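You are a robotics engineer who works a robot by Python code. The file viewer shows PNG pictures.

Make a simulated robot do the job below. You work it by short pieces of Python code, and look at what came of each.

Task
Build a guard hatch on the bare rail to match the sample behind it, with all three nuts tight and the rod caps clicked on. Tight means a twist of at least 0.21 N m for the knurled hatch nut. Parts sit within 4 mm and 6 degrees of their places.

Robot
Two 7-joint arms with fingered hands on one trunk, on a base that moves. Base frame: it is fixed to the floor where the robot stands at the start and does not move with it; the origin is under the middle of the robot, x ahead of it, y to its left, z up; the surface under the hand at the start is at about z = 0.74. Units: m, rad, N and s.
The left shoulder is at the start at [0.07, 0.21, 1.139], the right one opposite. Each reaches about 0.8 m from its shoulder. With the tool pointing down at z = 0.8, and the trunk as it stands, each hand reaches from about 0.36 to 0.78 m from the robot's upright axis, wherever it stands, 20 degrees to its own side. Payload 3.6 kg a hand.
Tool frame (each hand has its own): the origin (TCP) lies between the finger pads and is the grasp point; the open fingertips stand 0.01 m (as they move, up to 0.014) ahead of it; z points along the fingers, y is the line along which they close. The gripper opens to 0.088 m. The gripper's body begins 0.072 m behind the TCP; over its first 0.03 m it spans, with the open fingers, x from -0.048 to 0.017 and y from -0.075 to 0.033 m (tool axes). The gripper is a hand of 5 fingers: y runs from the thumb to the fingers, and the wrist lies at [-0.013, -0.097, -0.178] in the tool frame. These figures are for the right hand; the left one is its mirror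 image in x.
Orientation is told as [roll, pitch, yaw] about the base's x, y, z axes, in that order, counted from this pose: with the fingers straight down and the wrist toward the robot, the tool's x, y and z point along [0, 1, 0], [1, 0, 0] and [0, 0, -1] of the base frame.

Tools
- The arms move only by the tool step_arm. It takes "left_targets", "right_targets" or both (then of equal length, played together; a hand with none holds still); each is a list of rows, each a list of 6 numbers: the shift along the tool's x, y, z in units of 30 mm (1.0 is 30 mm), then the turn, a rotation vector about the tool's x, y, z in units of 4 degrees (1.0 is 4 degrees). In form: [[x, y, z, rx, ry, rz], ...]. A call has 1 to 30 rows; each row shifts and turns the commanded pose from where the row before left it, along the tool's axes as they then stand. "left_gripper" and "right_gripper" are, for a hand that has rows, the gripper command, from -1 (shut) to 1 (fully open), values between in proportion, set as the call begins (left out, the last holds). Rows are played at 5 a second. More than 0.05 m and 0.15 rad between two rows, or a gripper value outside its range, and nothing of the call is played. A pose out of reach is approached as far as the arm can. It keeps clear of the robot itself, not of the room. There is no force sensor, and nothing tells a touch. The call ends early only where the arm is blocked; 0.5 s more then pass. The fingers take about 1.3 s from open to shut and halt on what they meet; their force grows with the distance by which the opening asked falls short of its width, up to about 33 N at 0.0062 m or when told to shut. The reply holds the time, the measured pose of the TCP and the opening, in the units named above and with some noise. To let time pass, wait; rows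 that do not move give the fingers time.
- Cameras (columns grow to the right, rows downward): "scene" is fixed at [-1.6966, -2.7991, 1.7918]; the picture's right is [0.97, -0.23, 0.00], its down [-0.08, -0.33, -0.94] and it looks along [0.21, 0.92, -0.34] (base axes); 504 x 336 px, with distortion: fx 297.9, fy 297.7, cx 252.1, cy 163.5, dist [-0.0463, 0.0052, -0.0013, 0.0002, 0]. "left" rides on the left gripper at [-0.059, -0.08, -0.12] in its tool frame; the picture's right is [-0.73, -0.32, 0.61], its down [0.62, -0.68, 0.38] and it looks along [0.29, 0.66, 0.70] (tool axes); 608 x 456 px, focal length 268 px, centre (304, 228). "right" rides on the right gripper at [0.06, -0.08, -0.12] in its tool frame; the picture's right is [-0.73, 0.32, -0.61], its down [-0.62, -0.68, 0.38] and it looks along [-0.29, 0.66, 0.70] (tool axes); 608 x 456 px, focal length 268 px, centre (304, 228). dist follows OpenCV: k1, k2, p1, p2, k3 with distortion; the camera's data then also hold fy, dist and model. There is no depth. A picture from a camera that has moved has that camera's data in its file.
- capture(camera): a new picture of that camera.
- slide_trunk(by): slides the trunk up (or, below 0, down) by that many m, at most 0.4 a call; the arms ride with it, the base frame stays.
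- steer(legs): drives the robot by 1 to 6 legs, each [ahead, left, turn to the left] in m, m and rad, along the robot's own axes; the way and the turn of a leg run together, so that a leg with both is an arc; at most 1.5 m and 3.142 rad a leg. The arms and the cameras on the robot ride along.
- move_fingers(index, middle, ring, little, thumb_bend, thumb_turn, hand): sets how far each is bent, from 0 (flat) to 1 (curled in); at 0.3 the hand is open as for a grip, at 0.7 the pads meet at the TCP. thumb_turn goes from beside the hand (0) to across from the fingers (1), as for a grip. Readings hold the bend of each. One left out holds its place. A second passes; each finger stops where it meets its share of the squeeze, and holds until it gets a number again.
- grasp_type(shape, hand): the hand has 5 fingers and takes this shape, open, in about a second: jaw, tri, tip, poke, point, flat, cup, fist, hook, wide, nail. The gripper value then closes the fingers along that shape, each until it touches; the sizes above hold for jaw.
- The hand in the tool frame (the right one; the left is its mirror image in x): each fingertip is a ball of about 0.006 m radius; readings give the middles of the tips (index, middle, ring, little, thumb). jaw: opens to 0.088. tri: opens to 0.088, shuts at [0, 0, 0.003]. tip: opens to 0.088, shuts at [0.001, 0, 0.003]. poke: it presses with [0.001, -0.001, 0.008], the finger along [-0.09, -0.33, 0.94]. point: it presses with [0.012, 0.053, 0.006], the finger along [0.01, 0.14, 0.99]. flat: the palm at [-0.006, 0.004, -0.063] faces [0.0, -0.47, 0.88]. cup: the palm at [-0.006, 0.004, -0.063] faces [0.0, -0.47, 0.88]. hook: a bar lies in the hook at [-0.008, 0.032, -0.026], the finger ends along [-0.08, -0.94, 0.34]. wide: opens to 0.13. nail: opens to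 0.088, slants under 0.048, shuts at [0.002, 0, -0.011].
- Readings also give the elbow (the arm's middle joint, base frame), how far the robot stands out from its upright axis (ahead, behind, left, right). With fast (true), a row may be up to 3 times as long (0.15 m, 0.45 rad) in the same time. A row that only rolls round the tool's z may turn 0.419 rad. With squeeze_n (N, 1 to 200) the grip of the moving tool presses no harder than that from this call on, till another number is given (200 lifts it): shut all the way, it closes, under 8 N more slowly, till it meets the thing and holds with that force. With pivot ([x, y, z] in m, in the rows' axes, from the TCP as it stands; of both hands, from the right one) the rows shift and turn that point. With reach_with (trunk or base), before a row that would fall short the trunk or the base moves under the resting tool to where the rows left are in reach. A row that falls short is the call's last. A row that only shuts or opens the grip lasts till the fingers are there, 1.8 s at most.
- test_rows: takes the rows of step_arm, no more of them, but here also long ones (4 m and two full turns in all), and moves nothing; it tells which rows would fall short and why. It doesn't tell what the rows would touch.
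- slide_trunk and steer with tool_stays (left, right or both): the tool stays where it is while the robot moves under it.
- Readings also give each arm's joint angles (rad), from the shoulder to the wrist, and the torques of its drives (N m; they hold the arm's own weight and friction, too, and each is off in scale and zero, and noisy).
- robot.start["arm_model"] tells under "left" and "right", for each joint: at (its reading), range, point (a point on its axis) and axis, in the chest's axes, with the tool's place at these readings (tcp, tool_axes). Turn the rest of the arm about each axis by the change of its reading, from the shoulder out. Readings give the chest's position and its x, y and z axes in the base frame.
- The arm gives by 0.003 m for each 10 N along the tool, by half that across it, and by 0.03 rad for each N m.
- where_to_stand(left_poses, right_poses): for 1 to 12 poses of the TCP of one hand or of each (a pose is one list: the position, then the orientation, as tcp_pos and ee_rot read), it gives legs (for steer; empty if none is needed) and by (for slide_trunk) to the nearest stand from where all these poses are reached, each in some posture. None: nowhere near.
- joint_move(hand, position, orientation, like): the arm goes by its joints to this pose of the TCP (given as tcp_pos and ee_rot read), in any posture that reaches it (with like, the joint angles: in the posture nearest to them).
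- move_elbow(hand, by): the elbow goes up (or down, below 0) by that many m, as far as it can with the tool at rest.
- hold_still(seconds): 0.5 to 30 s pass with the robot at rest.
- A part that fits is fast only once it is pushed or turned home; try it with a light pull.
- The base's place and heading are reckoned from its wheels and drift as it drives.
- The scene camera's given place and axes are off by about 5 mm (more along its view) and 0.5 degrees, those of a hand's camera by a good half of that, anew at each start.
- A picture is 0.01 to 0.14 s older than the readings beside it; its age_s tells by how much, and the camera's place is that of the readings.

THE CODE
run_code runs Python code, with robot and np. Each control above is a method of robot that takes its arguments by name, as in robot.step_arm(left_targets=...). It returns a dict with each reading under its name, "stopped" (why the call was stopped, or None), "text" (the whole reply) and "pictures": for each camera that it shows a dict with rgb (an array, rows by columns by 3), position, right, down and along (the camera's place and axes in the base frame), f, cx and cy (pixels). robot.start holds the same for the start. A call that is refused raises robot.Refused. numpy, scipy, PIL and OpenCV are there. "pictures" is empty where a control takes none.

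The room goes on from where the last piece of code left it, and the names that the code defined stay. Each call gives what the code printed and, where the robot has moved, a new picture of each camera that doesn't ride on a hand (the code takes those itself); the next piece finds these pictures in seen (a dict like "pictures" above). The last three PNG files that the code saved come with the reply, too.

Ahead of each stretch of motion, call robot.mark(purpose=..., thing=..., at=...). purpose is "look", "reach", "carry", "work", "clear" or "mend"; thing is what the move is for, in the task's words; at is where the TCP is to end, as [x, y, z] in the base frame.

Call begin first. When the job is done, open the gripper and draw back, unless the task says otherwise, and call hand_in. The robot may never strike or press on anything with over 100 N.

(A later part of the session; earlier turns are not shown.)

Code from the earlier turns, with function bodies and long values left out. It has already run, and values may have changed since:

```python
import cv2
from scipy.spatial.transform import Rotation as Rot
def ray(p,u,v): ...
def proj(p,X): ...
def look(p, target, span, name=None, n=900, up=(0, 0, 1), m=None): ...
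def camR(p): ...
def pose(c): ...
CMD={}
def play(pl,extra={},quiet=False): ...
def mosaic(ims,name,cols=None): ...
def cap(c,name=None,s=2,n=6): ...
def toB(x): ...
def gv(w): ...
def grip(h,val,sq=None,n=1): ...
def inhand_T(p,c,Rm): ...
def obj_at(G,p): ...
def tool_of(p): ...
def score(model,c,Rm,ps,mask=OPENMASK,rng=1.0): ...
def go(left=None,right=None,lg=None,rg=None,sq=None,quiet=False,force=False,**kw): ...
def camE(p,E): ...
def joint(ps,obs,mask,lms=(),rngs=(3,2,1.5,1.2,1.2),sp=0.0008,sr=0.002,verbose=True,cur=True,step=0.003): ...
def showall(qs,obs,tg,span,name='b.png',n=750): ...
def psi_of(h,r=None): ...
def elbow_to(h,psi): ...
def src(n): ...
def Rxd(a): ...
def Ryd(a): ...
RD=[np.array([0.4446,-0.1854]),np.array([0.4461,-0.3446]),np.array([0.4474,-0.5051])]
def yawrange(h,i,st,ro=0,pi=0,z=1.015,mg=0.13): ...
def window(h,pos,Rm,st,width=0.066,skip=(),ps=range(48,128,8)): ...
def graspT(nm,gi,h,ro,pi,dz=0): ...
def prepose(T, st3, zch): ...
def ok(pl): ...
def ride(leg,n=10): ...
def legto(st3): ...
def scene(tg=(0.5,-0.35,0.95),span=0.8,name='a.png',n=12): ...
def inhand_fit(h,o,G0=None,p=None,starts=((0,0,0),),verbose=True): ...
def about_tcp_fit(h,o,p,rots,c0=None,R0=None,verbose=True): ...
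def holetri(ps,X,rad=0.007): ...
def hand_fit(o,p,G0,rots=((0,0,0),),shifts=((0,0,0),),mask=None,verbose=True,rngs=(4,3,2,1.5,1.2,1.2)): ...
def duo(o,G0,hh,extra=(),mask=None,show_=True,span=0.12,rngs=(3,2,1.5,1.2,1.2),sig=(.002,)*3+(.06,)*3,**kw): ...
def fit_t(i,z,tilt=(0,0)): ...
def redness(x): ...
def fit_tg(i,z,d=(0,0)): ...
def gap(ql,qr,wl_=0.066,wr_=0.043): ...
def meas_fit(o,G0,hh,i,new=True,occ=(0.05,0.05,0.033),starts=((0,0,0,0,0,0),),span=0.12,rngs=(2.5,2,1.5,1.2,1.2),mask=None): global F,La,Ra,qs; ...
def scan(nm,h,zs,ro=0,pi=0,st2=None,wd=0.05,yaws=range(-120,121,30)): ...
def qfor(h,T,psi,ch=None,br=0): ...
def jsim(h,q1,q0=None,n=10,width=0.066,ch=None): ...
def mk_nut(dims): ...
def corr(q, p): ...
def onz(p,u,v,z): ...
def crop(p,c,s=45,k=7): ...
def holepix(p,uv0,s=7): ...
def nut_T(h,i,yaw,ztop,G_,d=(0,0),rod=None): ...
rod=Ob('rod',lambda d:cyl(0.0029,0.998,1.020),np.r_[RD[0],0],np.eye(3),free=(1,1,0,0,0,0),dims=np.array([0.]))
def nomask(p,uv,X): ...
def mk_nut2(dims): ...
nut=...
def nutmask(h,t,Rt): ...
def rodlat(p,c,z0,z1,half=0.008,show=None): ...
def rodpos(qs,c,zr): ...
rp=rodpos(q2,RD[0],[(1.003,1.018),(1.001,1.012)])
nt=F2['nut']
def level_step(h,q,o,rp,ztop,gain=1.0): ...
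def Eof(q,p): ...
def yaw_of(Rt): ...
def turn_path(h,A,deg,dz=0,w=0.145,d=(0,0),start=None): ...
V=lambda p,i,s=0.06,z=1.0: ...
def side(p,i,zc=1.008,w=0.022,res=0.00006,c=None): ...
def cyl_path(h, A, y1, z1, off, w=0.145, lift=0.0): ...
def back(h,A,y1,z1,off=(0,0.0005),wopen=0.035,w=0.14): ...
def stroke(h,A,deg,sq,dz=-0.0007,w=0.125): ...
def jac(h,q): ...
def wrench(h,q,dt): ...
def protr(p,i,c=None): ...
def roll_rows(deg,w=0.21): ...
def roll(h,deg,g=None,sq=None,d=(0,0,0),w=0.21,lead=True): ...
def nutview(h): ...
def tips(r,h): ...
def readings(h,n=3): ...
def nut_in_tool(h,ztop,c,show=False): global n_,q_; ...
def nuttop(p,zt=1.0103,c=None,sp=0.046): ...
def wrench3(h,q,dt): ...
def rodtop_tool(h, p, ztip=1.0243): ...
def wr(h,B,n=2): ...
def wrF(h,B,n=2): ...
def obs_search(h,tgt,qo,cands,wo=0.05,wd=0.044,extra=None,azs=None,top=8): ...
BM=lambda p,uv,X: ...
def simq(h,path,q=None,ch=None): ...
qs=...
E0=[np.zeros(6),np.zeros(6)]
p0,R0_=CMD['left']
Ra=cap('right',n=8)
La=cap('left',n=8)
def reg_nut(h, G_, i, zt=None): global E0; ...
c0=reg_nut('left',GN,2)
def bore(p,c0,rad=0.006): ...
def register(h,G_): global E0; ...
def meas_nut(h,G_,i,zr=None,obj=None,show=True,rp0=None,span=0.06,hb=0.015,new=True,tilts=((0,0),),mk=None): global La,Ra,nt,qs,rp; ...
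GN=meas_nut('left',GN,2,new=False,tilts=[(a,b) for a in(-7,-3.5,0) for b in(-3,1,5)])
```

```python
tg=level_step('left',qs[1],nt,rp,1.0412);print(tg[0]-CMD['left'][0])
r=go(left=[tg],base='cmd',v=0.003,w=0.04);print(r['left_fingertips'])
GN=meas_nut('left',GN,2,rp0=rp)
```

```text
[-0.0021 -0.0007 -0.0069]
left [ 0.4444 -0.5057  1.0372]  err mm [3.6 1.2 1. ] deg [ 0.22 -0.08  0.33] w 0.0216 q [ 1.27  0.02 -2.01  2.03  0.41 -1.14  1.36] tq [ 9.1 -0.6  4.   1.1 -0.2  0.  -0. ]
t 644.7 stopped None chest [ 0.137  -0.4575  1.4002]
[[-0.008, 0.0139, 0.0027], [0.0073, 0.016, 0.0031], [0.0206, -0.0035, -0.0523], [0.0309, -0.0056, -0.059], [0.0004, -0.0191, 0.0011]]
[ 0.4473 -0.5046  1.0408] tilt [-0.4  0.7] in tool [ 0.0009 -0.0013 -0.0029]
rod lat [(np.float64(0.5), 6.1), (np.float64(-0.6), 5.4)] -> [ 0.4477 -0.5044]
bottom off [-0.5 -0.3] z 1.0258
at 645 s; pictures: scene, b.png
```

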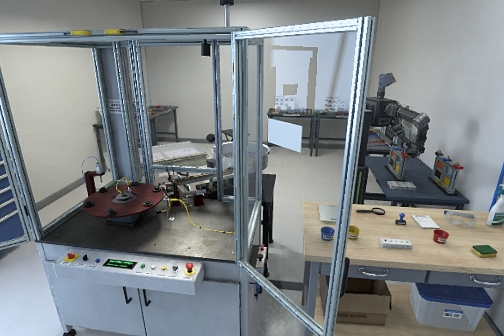

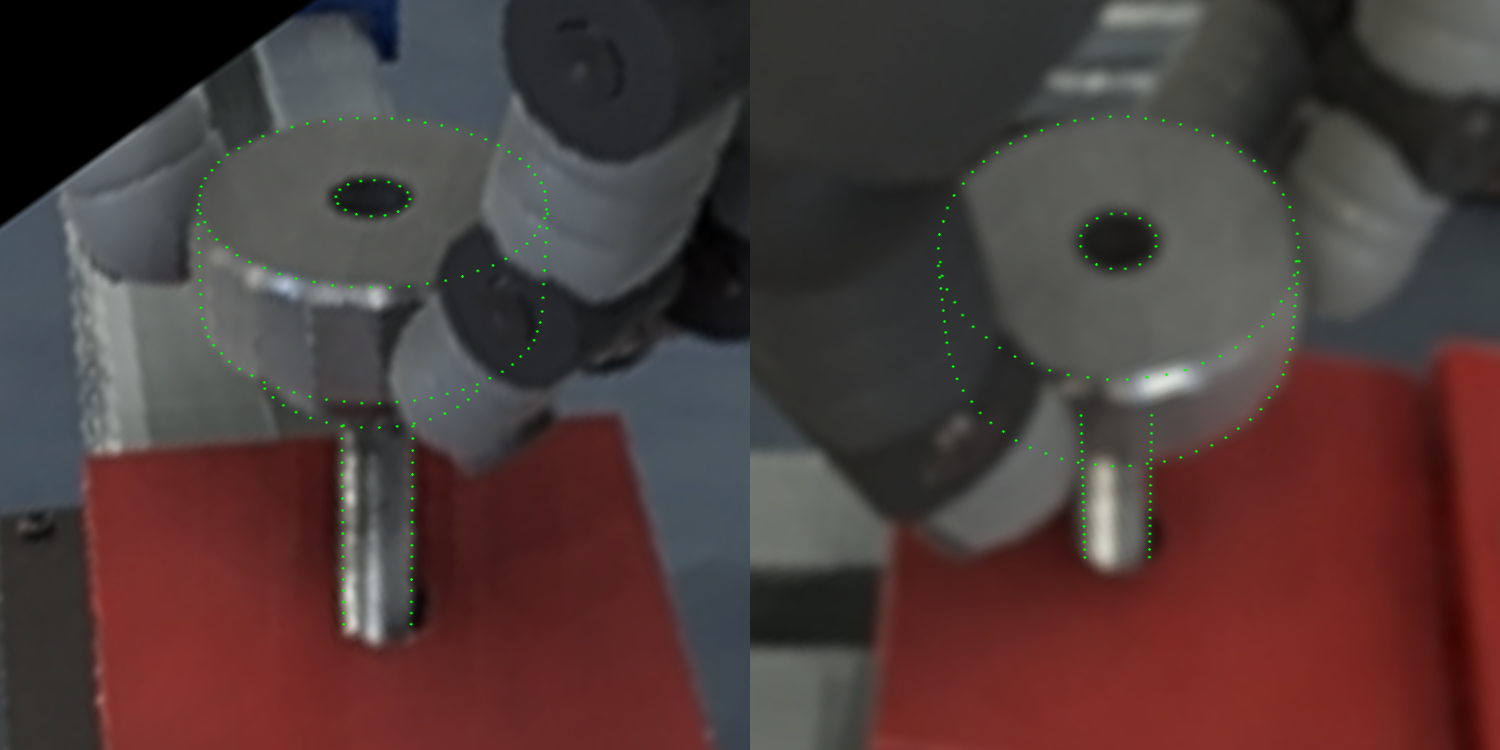

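```python
p0,R0_=CMD['left'];z0=nt.c[2]
r=go(left=[(p0+[0.0003,0.0002,-0.005],R0_)],base='cmd',v=0.002)
GN=meas_nut('left',GN,2,zr=False,show=False)
if z0-nt.c[2]>0.004 and abs(nt.R[2,2])>0.996:
    p0,R0_=CMD['left'];r=go(left=[(p0+[0,0,1.0185-nt.c[2]],R0_)],base='cmd',v=0.004)
    GN=meas_nut('left',GN,2,zr=False)
else: showall(qs,[nt],nt.c-[0,0,0.016],0.06)
```

```text
left [ 0.4439 -0.5057  1.0324]  err mm [2.7 1.  1.2] deg [ 0.34 -0.14  0.36] w 0.0216 q [ 1.26  0.02 -2.02  2.02  0.4  -1.13  1.36] tq [ 8.8 -0.5  4.2  1.2 -0.2  0.1 -0.1]
t 646.1 stopped None chest [ 0.137  -0.4575  1.4002]
[ 0.4469 -0.5047  1.036 ] tilt [-0.2  0.4] in tool [ 0.0009 -0.0013 -0.0029]
left [ 0.4452 -0.507   1.0149]  err mm [ 4.  -0.3  1.3] deg [ 0.35 -0.02  0.25] w 0.0217 q [ 1.21  0.03 -2.04  1.98  0.36 -1.11  1.34] tq [ 9.2 -0.3  4.1  1.3 -0.2 -0.  -0.1]
t 647.7 stopped None chest [ 0.1359 -0.4566  1.3994]
[ 0.4478 -0.5057  1.019 ] tilt [-0.4  0.8] in tool [ 0.001  -0.0018 -0.0036]
at 648 s; pictures: scene, b.png
```

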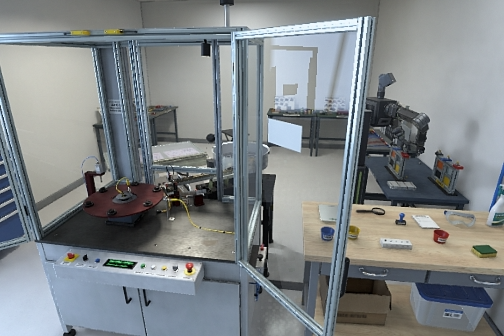

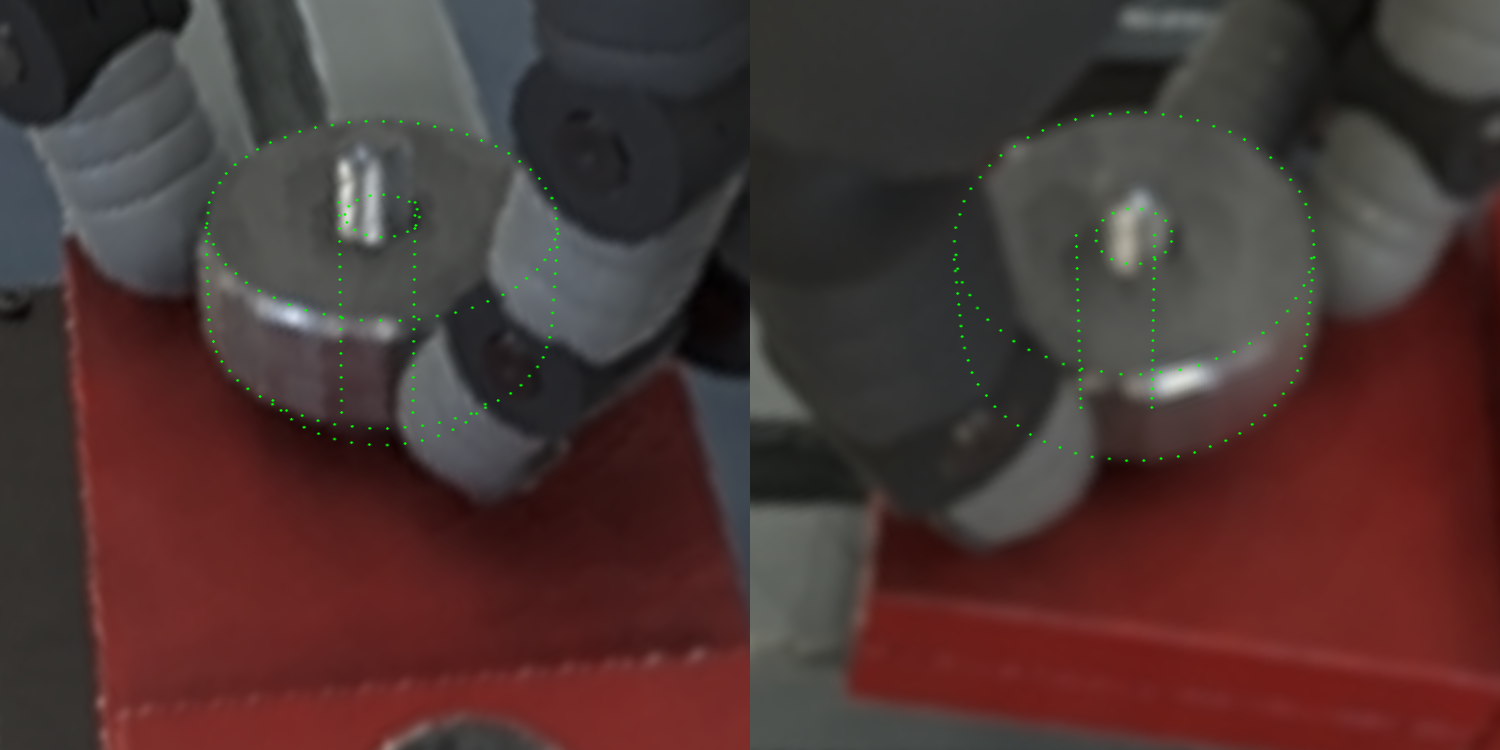

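```python
p0,R0_=CMD['left']
r=go(left=[(p0+[-0.0005,0.0005,-0.0075],R0_)],base='cmd',v=0.0025,sq=8);print(r['left_fingertips'])
GN=meas_nut('left',GN,2,zr=False,span=0.09)
```

```text
left [ 0.4447 -0.5067  1.01  ]  err mm [ 4.  -0.5  3.8] deg [ 0.19 -0.2   0.15] w 0.0201 q [ 1.2   0.03 -2.04  1.97  0.34 -1.1   1.34] tq [ 7.6  0.7  2.1  0.5  0.2 -0.2 -0.1]
t 648.9 stopped None chest [ 0.1361 -0.4569  1.4006]
[[-0.0083, 0.0121, 0.0029], [0.0084, 0.0148, 0.0034], [0.0216, -0.004, -0.0551], [0.0319, -0.0047, -0.0586], [-0.0006, -0.0178, 0.0022]]
[ 0.4472 -0.505   1.0151] tilt [ 1.7 -2.9] in tool [ 0.0009 -0.0017 -0.0046]
at 649 s; pictures: scene, b.png
```

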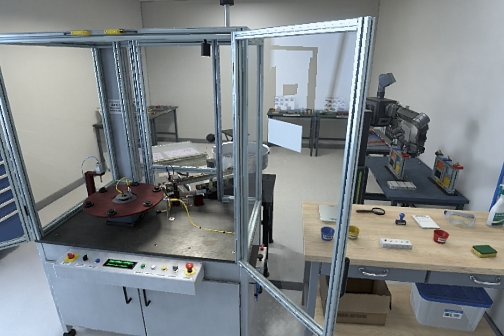

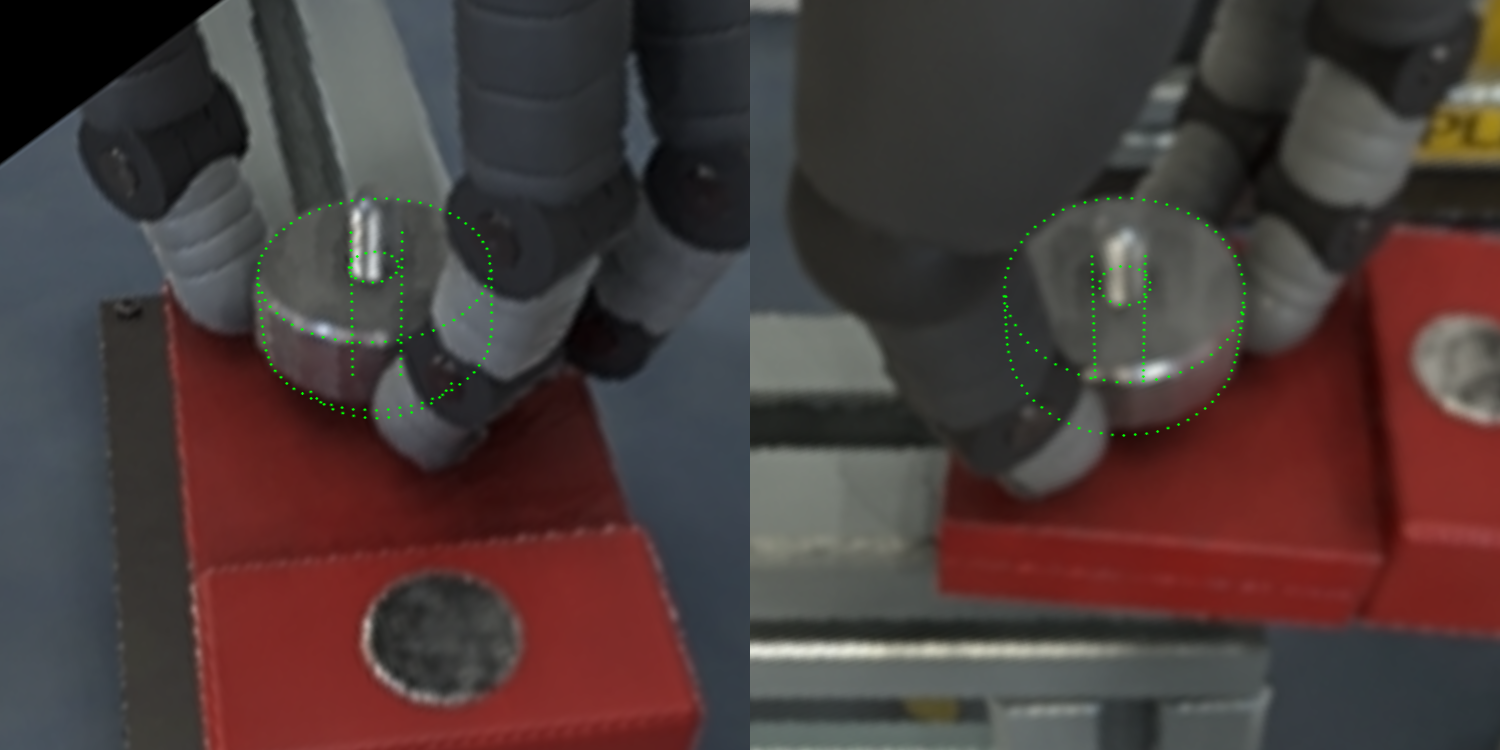

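```python
A3=(CMD['left'][0]+CMD['left'][1]@GN[0])[:2];print(A3,yaw_of(CMD['left'][1]))
pl={'left':turn_path('left',A3,-110,dz=0.0003,w=0.11)}
Q=simq('left',pl['left']);print(Q[::5].round(2),min(gap(q,np.array(r['right_joint angles']),0.03,0.058) for q in Q))
S3=[side(camE(Ra,E0[0]),2)]
if ok(pl):
    robot.mark(purpose='work',thing='knurled nut',at=toB(np.r_[RD[2],1.01]))
    h1=len(pl['left'])//2
    r=play({'left':pl['left'][:h1+1]});print(tips(r,'left'))
    e=pose('left')[0]-CMD['left'][0];T=np.array(r['left_fingertips'])*1e3
    if abs(T[0,1]-T[1,1])<5.5 and abs(T[4,0])<3:
        r=play({'left':pl['left'][h1:]});print(tips(r,'left'))
    Ra=cap('right',n=8);La=cap('left',n=8);t,Rt=tool_of(La)
    mosaic([side(Ra,2),side(La,2,zc=1.012,c=t)],'b.png')
```

```text
[ 0.4398 -0.5045] -40.01399236401725
[[ 1.16  0.04 -2.03  1.96  0.33 -1.1   1.31]
 [ 1.25  0.09 -2.05  1.9   0.59 -0.69  0.77]
 [ 1.59 -0.15 -2.34  1.73  1.75 -0.14 -0.4 ]
 [ 1.2  -0.01 -1.88  1.5   1.85 -0.92 -1.25]] (0.071, 'kn', 'kn')
left [ 0.442  -0.5052  1.0087]  err mm [3.2 1.  2.4] deg [-0.04 -0.19  0.47] w 0.019 q [ 1.47 -0.03 -2.19  1.75  1.52 -0.34 -0.3 ] tq [ 9.7  0.7  3.8 -0.8  0.   0.6 -0.2]
t 651.8 stopped None chest [ 0.1365 -0.4565  1.3981]
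fingers x 0.4 thumb x -0.4  y 11.2 14.8 -18.7
left [ 0.4408 -0.502   1.0083]  err mm [2.9 2.7 1.9] deg [0.34 0.04 0.89] w 0.0216 q [ 1.12 -0.1  -1.76  1.34  1.83 -1.26 -1.57] tq [ 8.4 -4.7  4.4  1.8  0.8  1.3 -0.2]
t 654.1 stopped None chest [ 0.1367 -0.455   1.3992]
fingers x -0.1 thumb x -0.8  y 11.5 13.9 -19.6
at 654 s; pictures: scene, b.png
```

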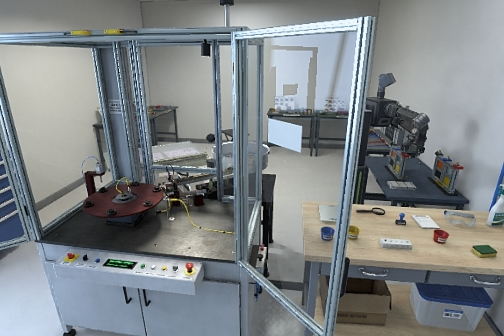

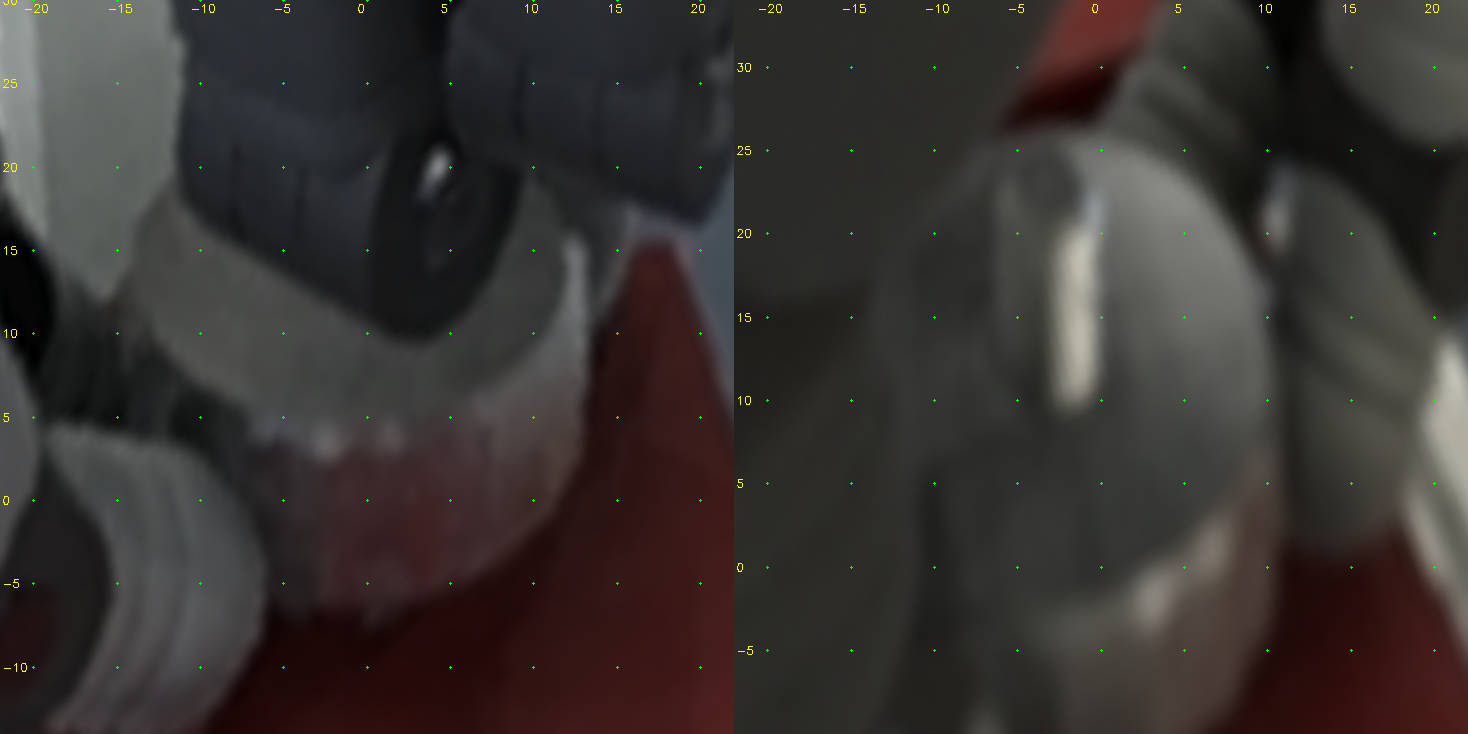

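```python
r=grip('left',gv(0.035))
La=cap('left',n=8);Ra=cap('right',n=8);t,Rt=tool_of(La);print(t,CMD['left'][0])
mosaic([look(Ra,np.r_[RD[2],1.0],0.1,n=733,up=(1e-3,0,1))['rgb'],side(La,2,zc=1.012,c=t)],'b.png')
```

```text
left [ 0.4412 -0.5042  1.0077]  err mm [3.3 0.5 1.3] deg [-0.14  0.02  0.44] w 0.0372 q [ 1.11 -0.1  -1.76  1.34  1.84 -1.26 -1.59] tq [11.  -1.6  4.2  1.1  0.5 -0.1 -0.1]
t 655.7 stopped None chest [ 0.1371 -0.4572  1.3986]
[[-0.0076, 0.0221, 0.0033], [0.0069, 0.0231, 0.0042], [0.0208, -0.0062, -0.0466], [0.0298, -0.0086, -0.0536], [-0.0002, -0.027, 0.0013]] [0.54, 0.54, 0.95, 0.97, 0.5, 1.0]
[ 0.4412 -0.5042  1.0077] [ 0.4379 -0.5047  1.0064]
at 656 s; pictures: scene, b.png
```

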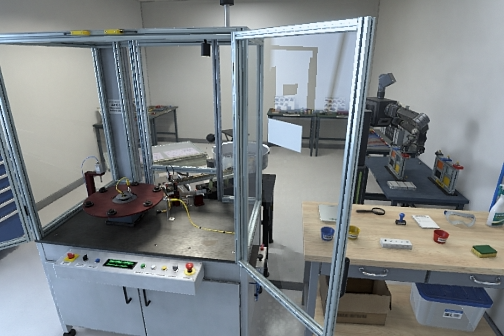

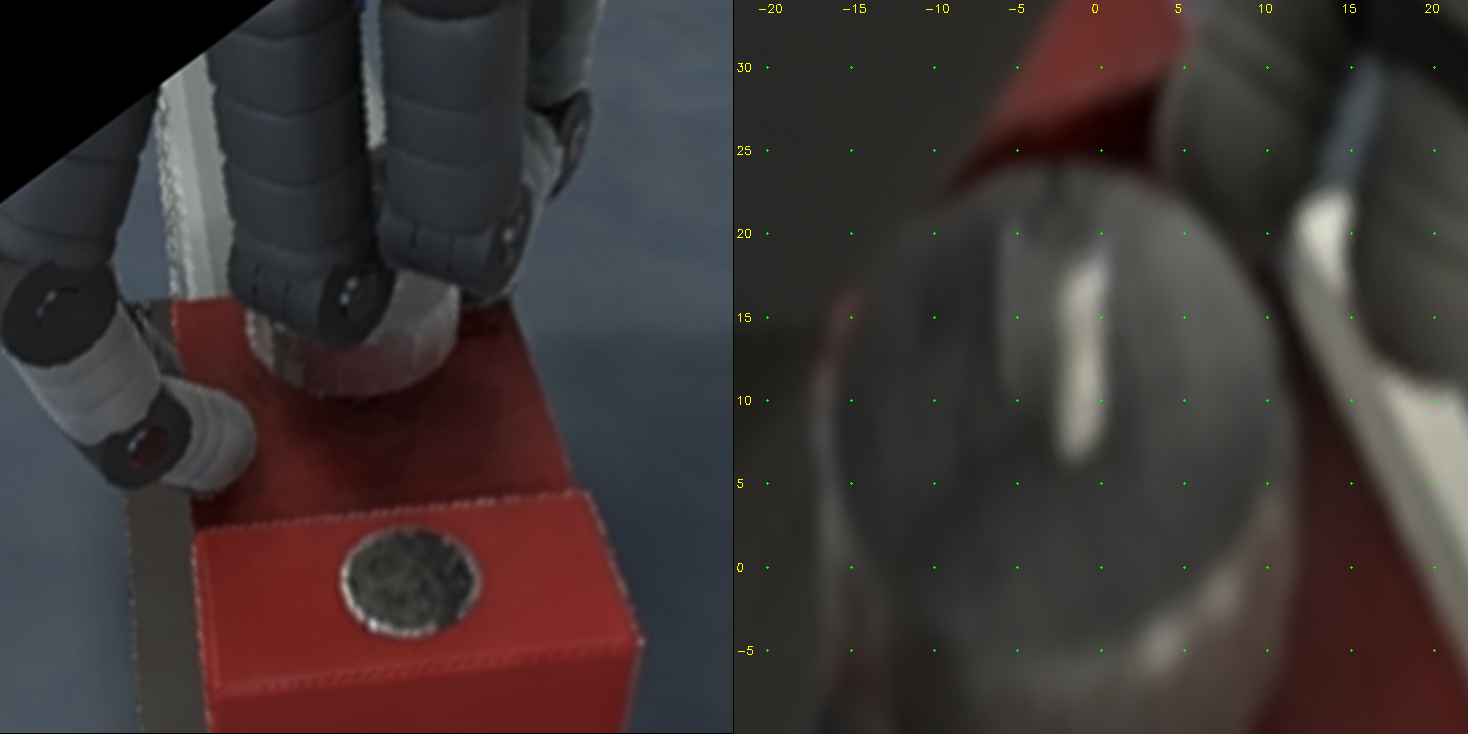

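```python
A3=np.array([0.4410,-0.5037])
pth=cyl_path('left',A3,-23,1.0097,(0,0),w=0.145,lift=0.0)
if ok({'left':pth}):
    r=play({'left':pth});print(psi_of('left'))
    La=cap('left',n=8);Ra=cap('right',n=8);t,Rt=tool_of(La);S3.append(side(Ra,2))
    mosaic([S3[-1],side(La,2,zc=1.012,c=t)],'b.png')
```

```text
left [ 0.4438 -0.5031  1.011 ]  err mm [2.8 0.6 1.3] deg [-0.05 -0.28  0.5 ] w 0.0356 q [ 0.9   0.08 -1.82  1.97  0.21 -1.4   1.31] tq [ 8.  -2.3  3.6  2.4 -0.2  0.  -0.1]
t 659.7 stopped None chest [ 0.137  -0.4568  1.4   ]
(0, 64, 0.01)
at 660 s; pictures: scene, b.png
```

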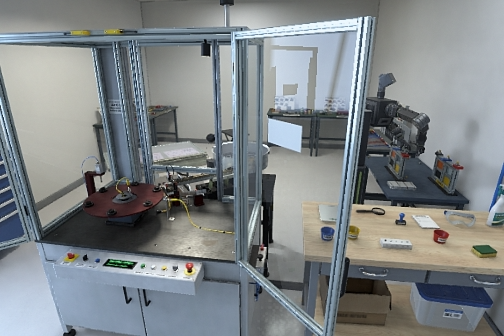

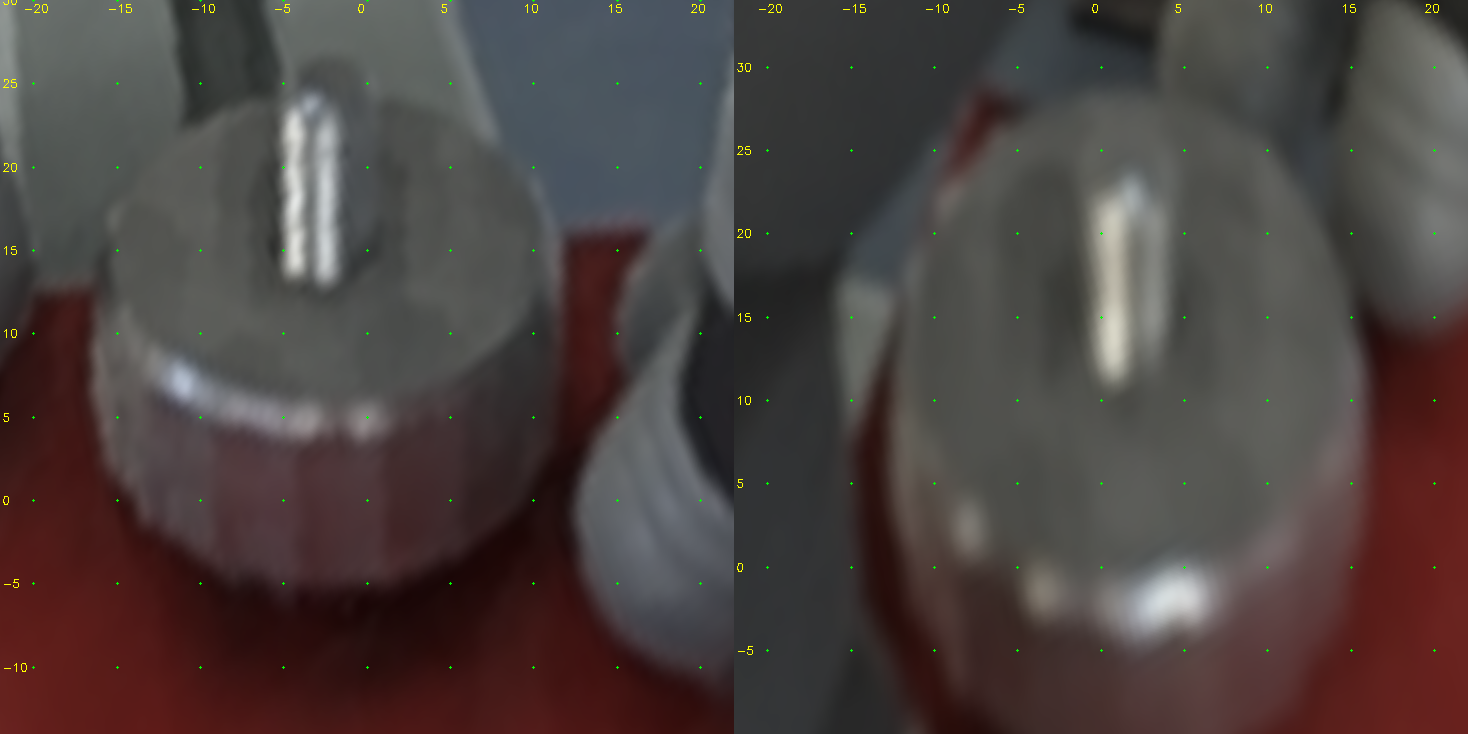

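```python
r=elbow_to('left',100)
tot=110
for k in range(2):
    r=roll('left',-127,g=-1,sq=9,d=(0,0,-0.00035),w=0.19);tot+=127;print(tips(r,'left'),psi_of('left'))
    T=np.array(r['left_fingertips'])*1e3
    if r['stopped'] or min(T[0,1],T[1,1])<8: break
    r=roll('left',127,g=gv(0.035),w=0.2);print(psi_of('left'),tot)
    Ra=cap('right',n=6);S3.append(side(Ra,2))
    if r['stopped']: break
mosaic([cv2.resize(x,(600,600),interpolation=cv2.INTER_AREA) for x in S3[-3:]],'b.png')
```

```text
left [ 0.444  -0.5028  1.011 ]  err mm [3.  0.9 1.3] deg [-0.04 -0.19  0.46] w 0.0356 q [ 1.33 -0.12 -2.16  1.97  0.41 -1.24  1.8 ] tq [ 9.7 -0.9  4.   0.4 -0.1 -0.2 -0.1]
t 661.1 stopped None chest [ 0.1364 -0.4567  1.4   ]
(0, 96, 0.16)
left [ 0.4441 -0.5016  1.0111]  err mm [3.1 2.1 1.7] deg [-0.24 -0.11  0.38] w 0.0219 q [ 1.11 -0.12 -1.74  1.33  1.81 -1.3  -1.56] tq [ 9.7 -3.8  4.8  1.3  0.7  0.5 -0.2]
t 665.3 stopped None chest [ 0.1368 -0.4565  1.3996]
fingers x 0.5 thumb x -1.4  y 15.2 16.5 -17.9 (0, 80, 0.14)
left [ 0.4438 -0.5036  1.0117]  err mm [2.8 0.1 2.3] deg [-0.24 -0.44  0.39] w 0.0347 q [ 0.88  0.08 -1.81  1.97  0.2  -1.41  1.3 ] tq [ 7.9 -2.3  3.3  2.7 -0.2  0.1 -0.1]
t 669.6 stopped None chest [ 0.1383 -0.4569  1.3993]
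(0, 64, 0.01) 237
left [ 0.4446 -0.5024  1.0091]  err mm [3.6 1.3 0.1] deg [ 0.17 -0.15  0.48] w 0.021 q [ 1.12 -0.12 -1.76  1.33  1.82 -1.29 -1.56] tq [10.7 -2.6  4.1  1.8  0.7  0.4 -0.1]
t 674.0 stopped None chest [ 0.1381 -0.4565  1.3995]
fingers x -0.0 thumb x -0.2  y 14.2 16.4 -19.0 (0, 80, 0.13)
left [ 0.4434 -0.5032  1.0108]  err mm [2.4 0.5 1.8] deg [-0.12 -0.23  0.3 ] w 0.0348 q [ 0.88  0.08 -1.81  1.97  0.21 -1.4   1.3 ] tq [ 8.4 -2.2  3.2  2.3 -0.2  0.2 -0.1]
t 678.4 stopped None chest [ 0.1354 -0.4568  1.3999]
(0, 64, 0.01) 364
at 678 s; pictures: scene, b.png
```

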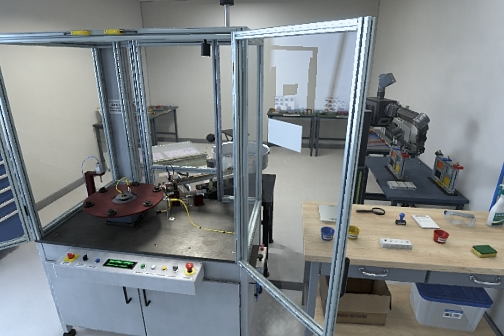

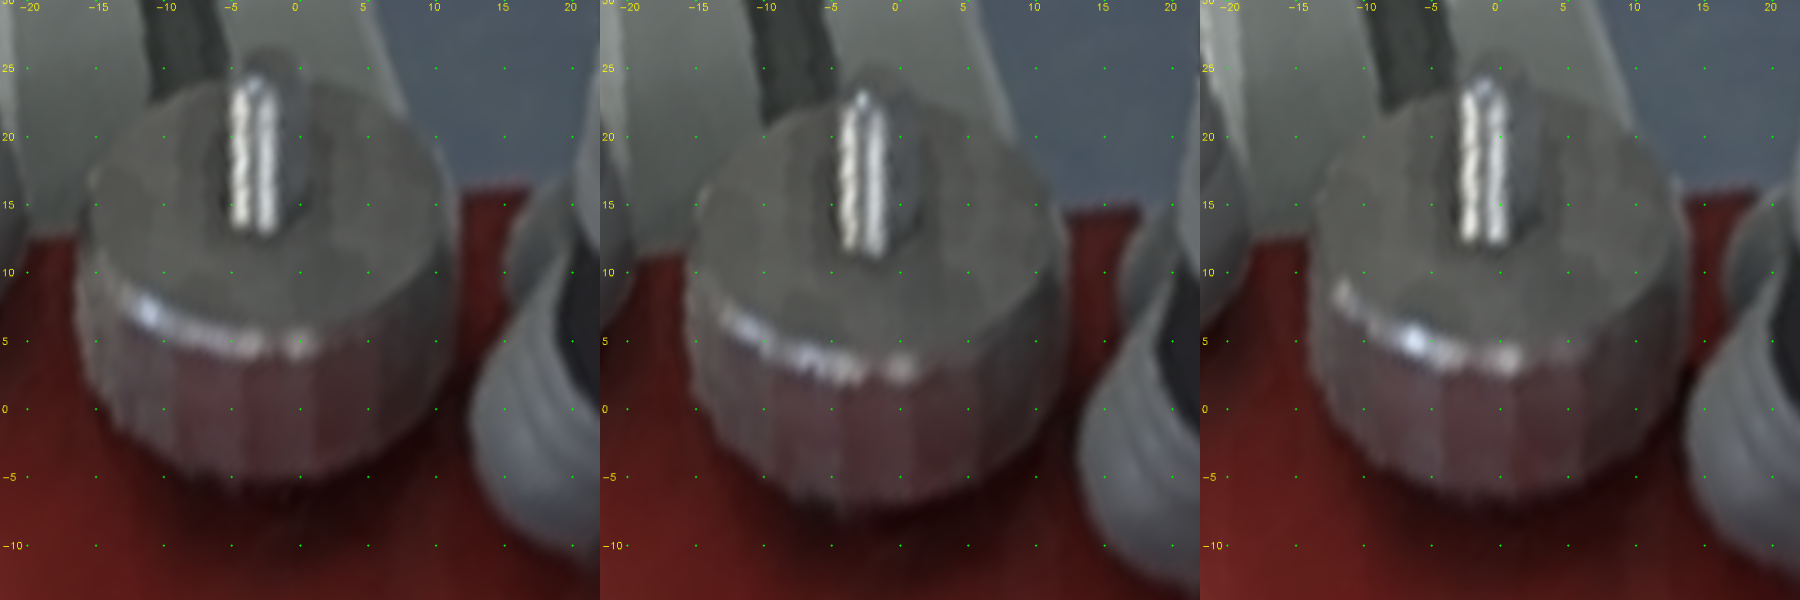

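```python
HT=[]
for k in range(8):
    dg=127 if k==0 else 125
    r=roll('left',-dg,g=-1,sq=9,d=(0,0,-0.00035),w=0.2);tot+=dg;print(tips(r,'left'))
    T=np.array(r['left_fingertips'])*1e3
    if r['stopped'] or min(T[0,1],T[1,1])<8: break
    r=roll('left',125,g=gv(0.035),w=0.21)
    Ra=cap('right',n=6);S3.append(side(Ra,2))
    if r['stopped']: break
print(tot)
mosaic([cv2.resize(x,(480,480),interpolation=cv2.INTER_AREA) for x in S3[-8:]],'b.png',4)
```

```text
left [ 0.4428 -0.5015  1.0094]  err mm [1.8 2.2 0.8] deg [ 0.01 -0.21  0.49] w 0.0212 q [ 1.12 -0.12 -1.76  1.33  1.81 -1.29 -1.56] tq [10.  -3.1  3.7  1.6  0.7 -0.2 -0.1]
t 682.6 stopped None chest [ 0.1376 -0.4556  1.3995]
fingers x 0.6 thumb x -1.5  y 15.5 16.4 -17.9
left [ 0.4447 -0.5024  1.0094]  err mm [3.7 1.3 0.7] deg [-0.23 -0.05  0.34] w 0.0347 q [ 0.7   0.12 -1.66  1.97  0.14 -1.41  1.07] tq [ 7.6 -2.5  2.8  2.9 -0.1  0.2 -0.1]
t 686.6 stopped None chest [ 0.1369 -0.4561  1.3994]
left [ 0.445  -0.5028  1.008 ]  err mm [ 4.   0.9 -0.3] deg [-0.06 -0.28  0.69] w 0.0207 q [ 1.11 -0.12 -1.76  1.33  1.81 -1.28 -1.56] tq [10.3 -3.2  3.8  2.2  0.8 -0.2 -0.1]
t 690.2 stopped None chest [ 0.1375 -0.4558  1.4009]
fingers x 0.6 thumb x -1.2  y 15.8 16.0 -18.0
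left [ 0.4445 -0.5025  1.0095]  err mm [3.5 1.2 1.2] deg [ 0.14 -0.27  0.51] w 0.0336 q [ 0.7   0.12 -1.65  1.97  0.13 -1.42  1.06] tq [ 7.3 -2.8  3.2  2.6 -0.1  0.2 -0.1]
t 694.5 stopped None chest [ 0.1368 -0.4561  1.3992]
left [ 0.4442 -0.5032  1.0091]  err mm [3.2 0.5 1.1] deg [-0.08  0.09  0.4 ] w 0.0208 q [ 1.1  -0.12 -1.74  1.32  1.8  -1.3  -1.56] tq [ 9.9 -3.5  4.   1.7  0.8  0.1 -0.1]
t 698.3 stopped None chest [ 0.1377 -0.4572  1.3993]
fingers x 0.9 thumb x -1.2  y 14.8 15.4 -17.2
left [ 0.4439 -0.5042  1.0084]  err mm [ 2.9 -0.5  0.4] deg [ 0.12 -0.27  0.21] w 0.0343 q [ 0.69  0.12 -1.65  1.96  0.12 -1.41  1.05] tq [ 7.4 -2.8  3.1  2.4 -0.1  0.2 -0.1]
t 702.4 stopped None chest [ 0.1368 -0.456   1.3998]
left [ 0.4442 -0.5028  1.0075]  err mm [ 3.2  0.9 -0.1] deg [-0.21  0.12  0.58] w 0.0202 q [ 1.1  -0.12 -1.74  1.32  1.8  -1.3  -1.56] tq [ 9.6 -4.   4.3  2.2  0.9  0.1 -0.1]
t 706.2 stopped None chest [ 0.1371 -0.4554  1.3995]
fingers x 0.1 thumb x -1.6  y 15.3 16.7 -16.7
left [ 0.4441 -0.5023  1.0093]  err mm [3.1 1.4 1.7] deg [ 0.   -0.24  0.55] w 0.0345 q [ 0.68  0.12 -1.65  1.96  0.12 -1.41  1.05] tq [ 6.6 -2.2  3.2  2.5 -0.2  0.4 -0.1]
t 710.3 stopped None chest [ 0.1365 -0.4564  1.4017]
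left [ 0.4453 -0.5027  1.0086]  err mm [4.3 1.  1.3] deg [-0.16 -0.08  0.42] w 0.0198 q [ 1.11 -0.12 -1.74  1.32  1.8  -1.3  -1.56] tq [ 9.7 -3.4  3.7  2.   1.  -0.2 -0.1]
t 714.5 stopped None chest [ 0.1386 -0.4566  1.4   ]
fingers x 0.0 thumb x -1.8  y 16.9 16.8 -18.2
left [ 0.4429 -0.5026  1.0077]  err mm [1.9 1.1 0.4] deg [-0.15 -0.28  0.4 ] w 0.0355 q [ 0.68  0.12 -1.64  1.97  0.12 -1.41  1.05] tq [ 7.1 -2.5  2.9  3.2 -0.1  0.2 -0. ]
t 718.5 stopped None chest [ 0.1363 -0.4572  1.3989]
left [ 0.4438 -0.5026  1.0087]  err mm [2.8 1.1 1.8] deg [-0.02  0.03  0.62] w 0.0215 q [ 1.08 -0.12 -1.73  1.32  1.78 -1.31 -1.56] tq [10.1 -3.2  4.   2.   0.9 -0.4 -0.1]
t 722.5 stopped None chest [ 0.1376 -0.4569  1.4012]
fingers x 0.6 thumb x 0.4  y 15.5 16.2 -17.6
left [ 0.4441 -0.5035  1.0078]  err mm [3.1 0.2 0.9] deg [-0.13 -0.07  0.56] w 0.0355 q [ 0.66  0.12 -1.62  1.96  0.11 -1.41  1.03] tq [ 7.3 -2.8  2.7  3.2 -0.   0.2 -0. ]
t 726.6 stopped None chest [ 0.1372 -0.4565  1.3996]
left [ 0.4439 -0.5037  1.0074]  err mm [2.9 0.  0.8] deg [-0.13  0.25  0.16] w 0.0204 q [ 1.08 -0.12 -1.72  1.31  1.78 -1.32 -1.57] tq [10.2 -2.9  3.6  1.5  0.8 -0.9 -0. ]
t 730.6 stopped None chest [ 0.1378 -0.4578  1.3993]
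fingers x -0.1 thumb x -1.4  y 14.8 15.7 -17.0
left [ 0.4456 -0.5031  1.0067]  err mm [4.6 0.6 0.2] deg [-0.09 -0.46  0.52] w 0.0352 q [ 0.64  0.12 -1.61  1.96  0.09 -1.41  1.01] tq [ 6.7 -3.3  3.4  2.9 -0.2  0.3 -0.1]
t 734.8 stopped None chest [ 0.1367 -0.4553  1.401 ]
left [ 0.4439 -0.5037  1.0062]  err mm [2.9 0.  0. ] deg [-0.21  0.15  0.54] w 0.0206 q [ 1.09 -0.12 -1.73  1.32  1.79 -1.31 -1.57] tq [ 9.5 -3.2  3.5  2.   1.  -0.7 -0.1]
t 738.8 stopped None chest [ 0.138  -0.4577  1.4001]
fingers x -0.1 thumb x -0.3  y 15.5 16.2 -18.2
left [ 0.4448 -0.5045  1.0058]  err mm [ 3.8 -0.8 -0.4] deg [ 0.03 -0.08  0.27] w 0.0354 q [ 0.64  0.12 -1.61  1.96  0.1  -1.41  1.  ] tq [ 7.1 -2.9  3.   2.8 -0.1  0.2 -0.1]
t 742.8 stopped None chest [ 0.1362 -0.4562  1.4008]
1366
at 743 s; pictures: scene, b.png
```

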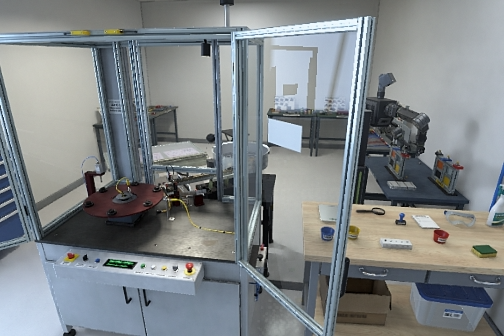

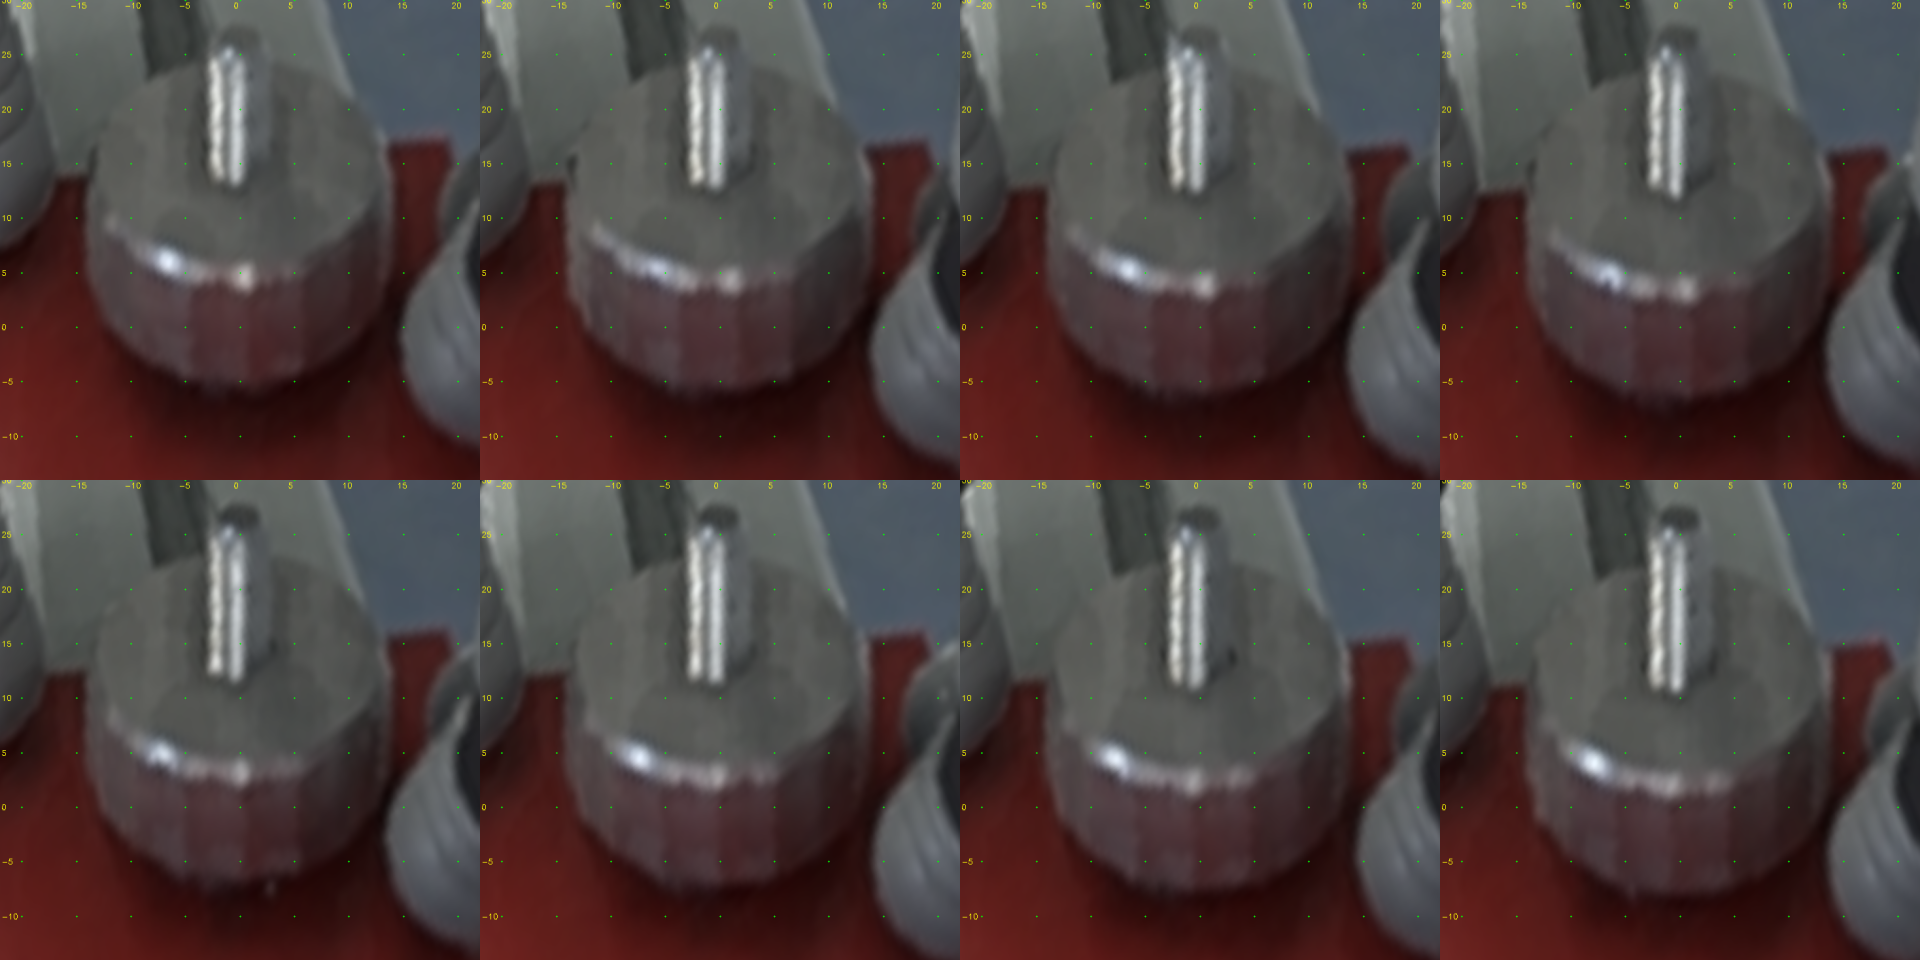

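```python
def nv(h,gain=2.2):
    p=La if h=='left' else Ra;c=(305 if h=='left' else 303,282);im=np.asarray(p['rgb'])[c[1]-36:c[1]+36,c[0]-36:c[0]+36];im=cv2.resize(np.clip(im.astype(float)*gain,0,255).astype(np.uint8),None,fx=8,fy=8,interpolation=cv2.INTER_CUBIC).copy()
    for b in range(0,576,48): cv2.line(im,(560,b),(575,b),(0,255,0),1)
    return im
r=roll('left',-100,g=-1,sq=9,d=(0,0,-0.0002),w=0.2);tot+=100;print(tips(r,'left'));La=cap('left',n=8);v0=nv('left')
r=roll('left',-8,lead=False,w=0.14);tot+=8;print(tips(r,'left'));La=cap('left',n=8)
mosaic([v0,nv('left')],'b.png')
```

```text
left [ 0.4438 -0.5026  1.0058]  err mm [ 2.8  1.1 -0.2] deg [-0.07  0.04  0.34] w 0.0223 q [ 1.13  0.01 -1.78  1.51  1.72 -0.99 -1.14] tq [ 9.7 -2.7  4.4  1.7  0.8  0.4 -0.1]
t 746.5 stopped None chest [ 0.1381 -0.4562  1.4002]
fingers x -0.2 thumb x 0.4  y 16.1 15.9 -18.3
left [ 0.4439 -0.5021  1.0055]  err mm [ 2.9  1.6 -0.5] deg [0.05 0.05 0.59] w 0.0227 q [ 1.12 -0.03 -1.77  1.45  1.77 -1.09 -1.28] tq [ 9.2 -3.1  4.1  2.   0.9  0.2 -0.1]
t 747.4 stopped None chest [ 0.1381 -0.4564  1.4002]
fingers x 0.5 thumb x 0.4  y 16.1 16.9 -18.3
at 747 s; pictures: scene, b.png
```

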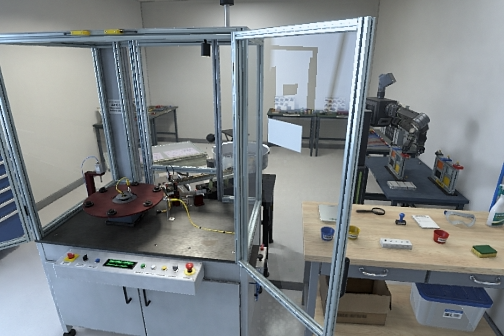

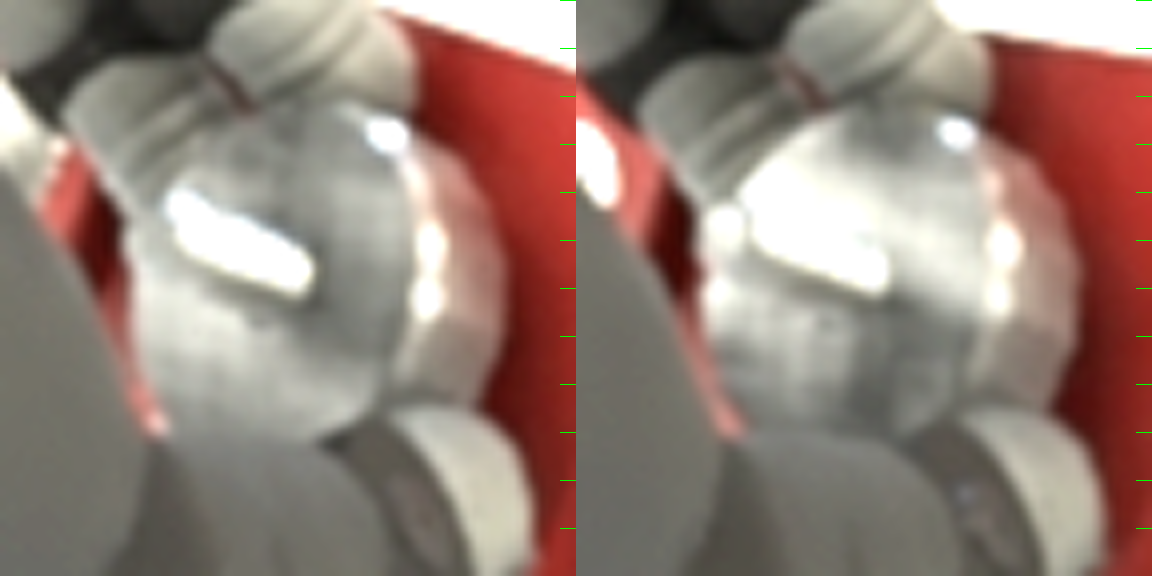

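```python
r=roll('left',-17,lead=False,w=0.16);tot+=17
r=roll('left',125,g=gv(0.035),w=0.21);Ra=cap('right',n=6);S3.append(side(Ra,2))
r=roll('left',-92,g=-1,sq=9,d=(0,0,-0.0001),w=0.2);tot+=92;print(tips(r,'left'));La=cap('left',n=8);v0=nv('left')
r=roll('left',-8,lead=False,w=0.14);tot+=8;print(tips(r,'left'));La=cap('left',n=8)
mosaic([v0,nv('left')]+[cv2.resize(x,(576,576),interpolation=cv2.INTER_AREA) for x in S3[-2:]],'b.png',2);print(tot)
```

```text
left [ 0.4453 -0.5025  1.007 ]  err mm [4.3 1.2 1. ] deg [0.05 0.01 0.75] w 0.0228 q [ 1.08 -0.12 -1.72  1.31  1.77 -1.31 -1.56] tq [ 9.9 -3.5  3.8  2.   0.9 -0.3 -0.1]
t 748.5 stopped None chest [ 0.1392 -0.4561  1.4016]
left [ 0.445  -0.5025  1.0066]  err mm [4.  1.2 0.6] deg [-0.22 -0.25  0.36] w 0.0352 q [ 0.61  0.13 -1.59  1.96  0.08 -1.41  0.98] tq [ 6.1 -2.9  2.7  2.9 -0.1  0.3 -0.1]
t 752.6 stopped None chest [ 0.1353 -0.4569  1.3996]
left [ 0.4441 -0.5016  1.0056]  err mm [ 3.1  2.1 -0.3] deg [ 0.15 -0.03  0.59] w 0.0243 q [ 1.13  0.05 -1.8   1.58  1.64 -0.91 -0.96] tq [ 9.6 -2.9  4.8  2.3  0.7  0.7 -0.1]
t 755.9 stopped None chest [ 0.1377 -0.4547  1.4011]
fingers x -0.1 thumb x 0.8  y 16.4 17.7 -16.8
left [ 0.444  -0.5025  1.0059]  err mm [ 3.   1.2 -0. ] deg [-0.1  -0.05  0.62] w 0.0245 q [ 1.12  0.02 -1.78  1.52  1.71 -1.   -1.13] tq [ 9.8 -3.3  4.8  2.2  0.7  0.7 -0.2]
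t 756.9 stopped None chest [ 0.1377 -0.4546  1.4011]
fingers x 0.7 thumb x -0.1  y 16.1 17.7 -16.7
1591
at 757 s; pictures: scene, b.png
```

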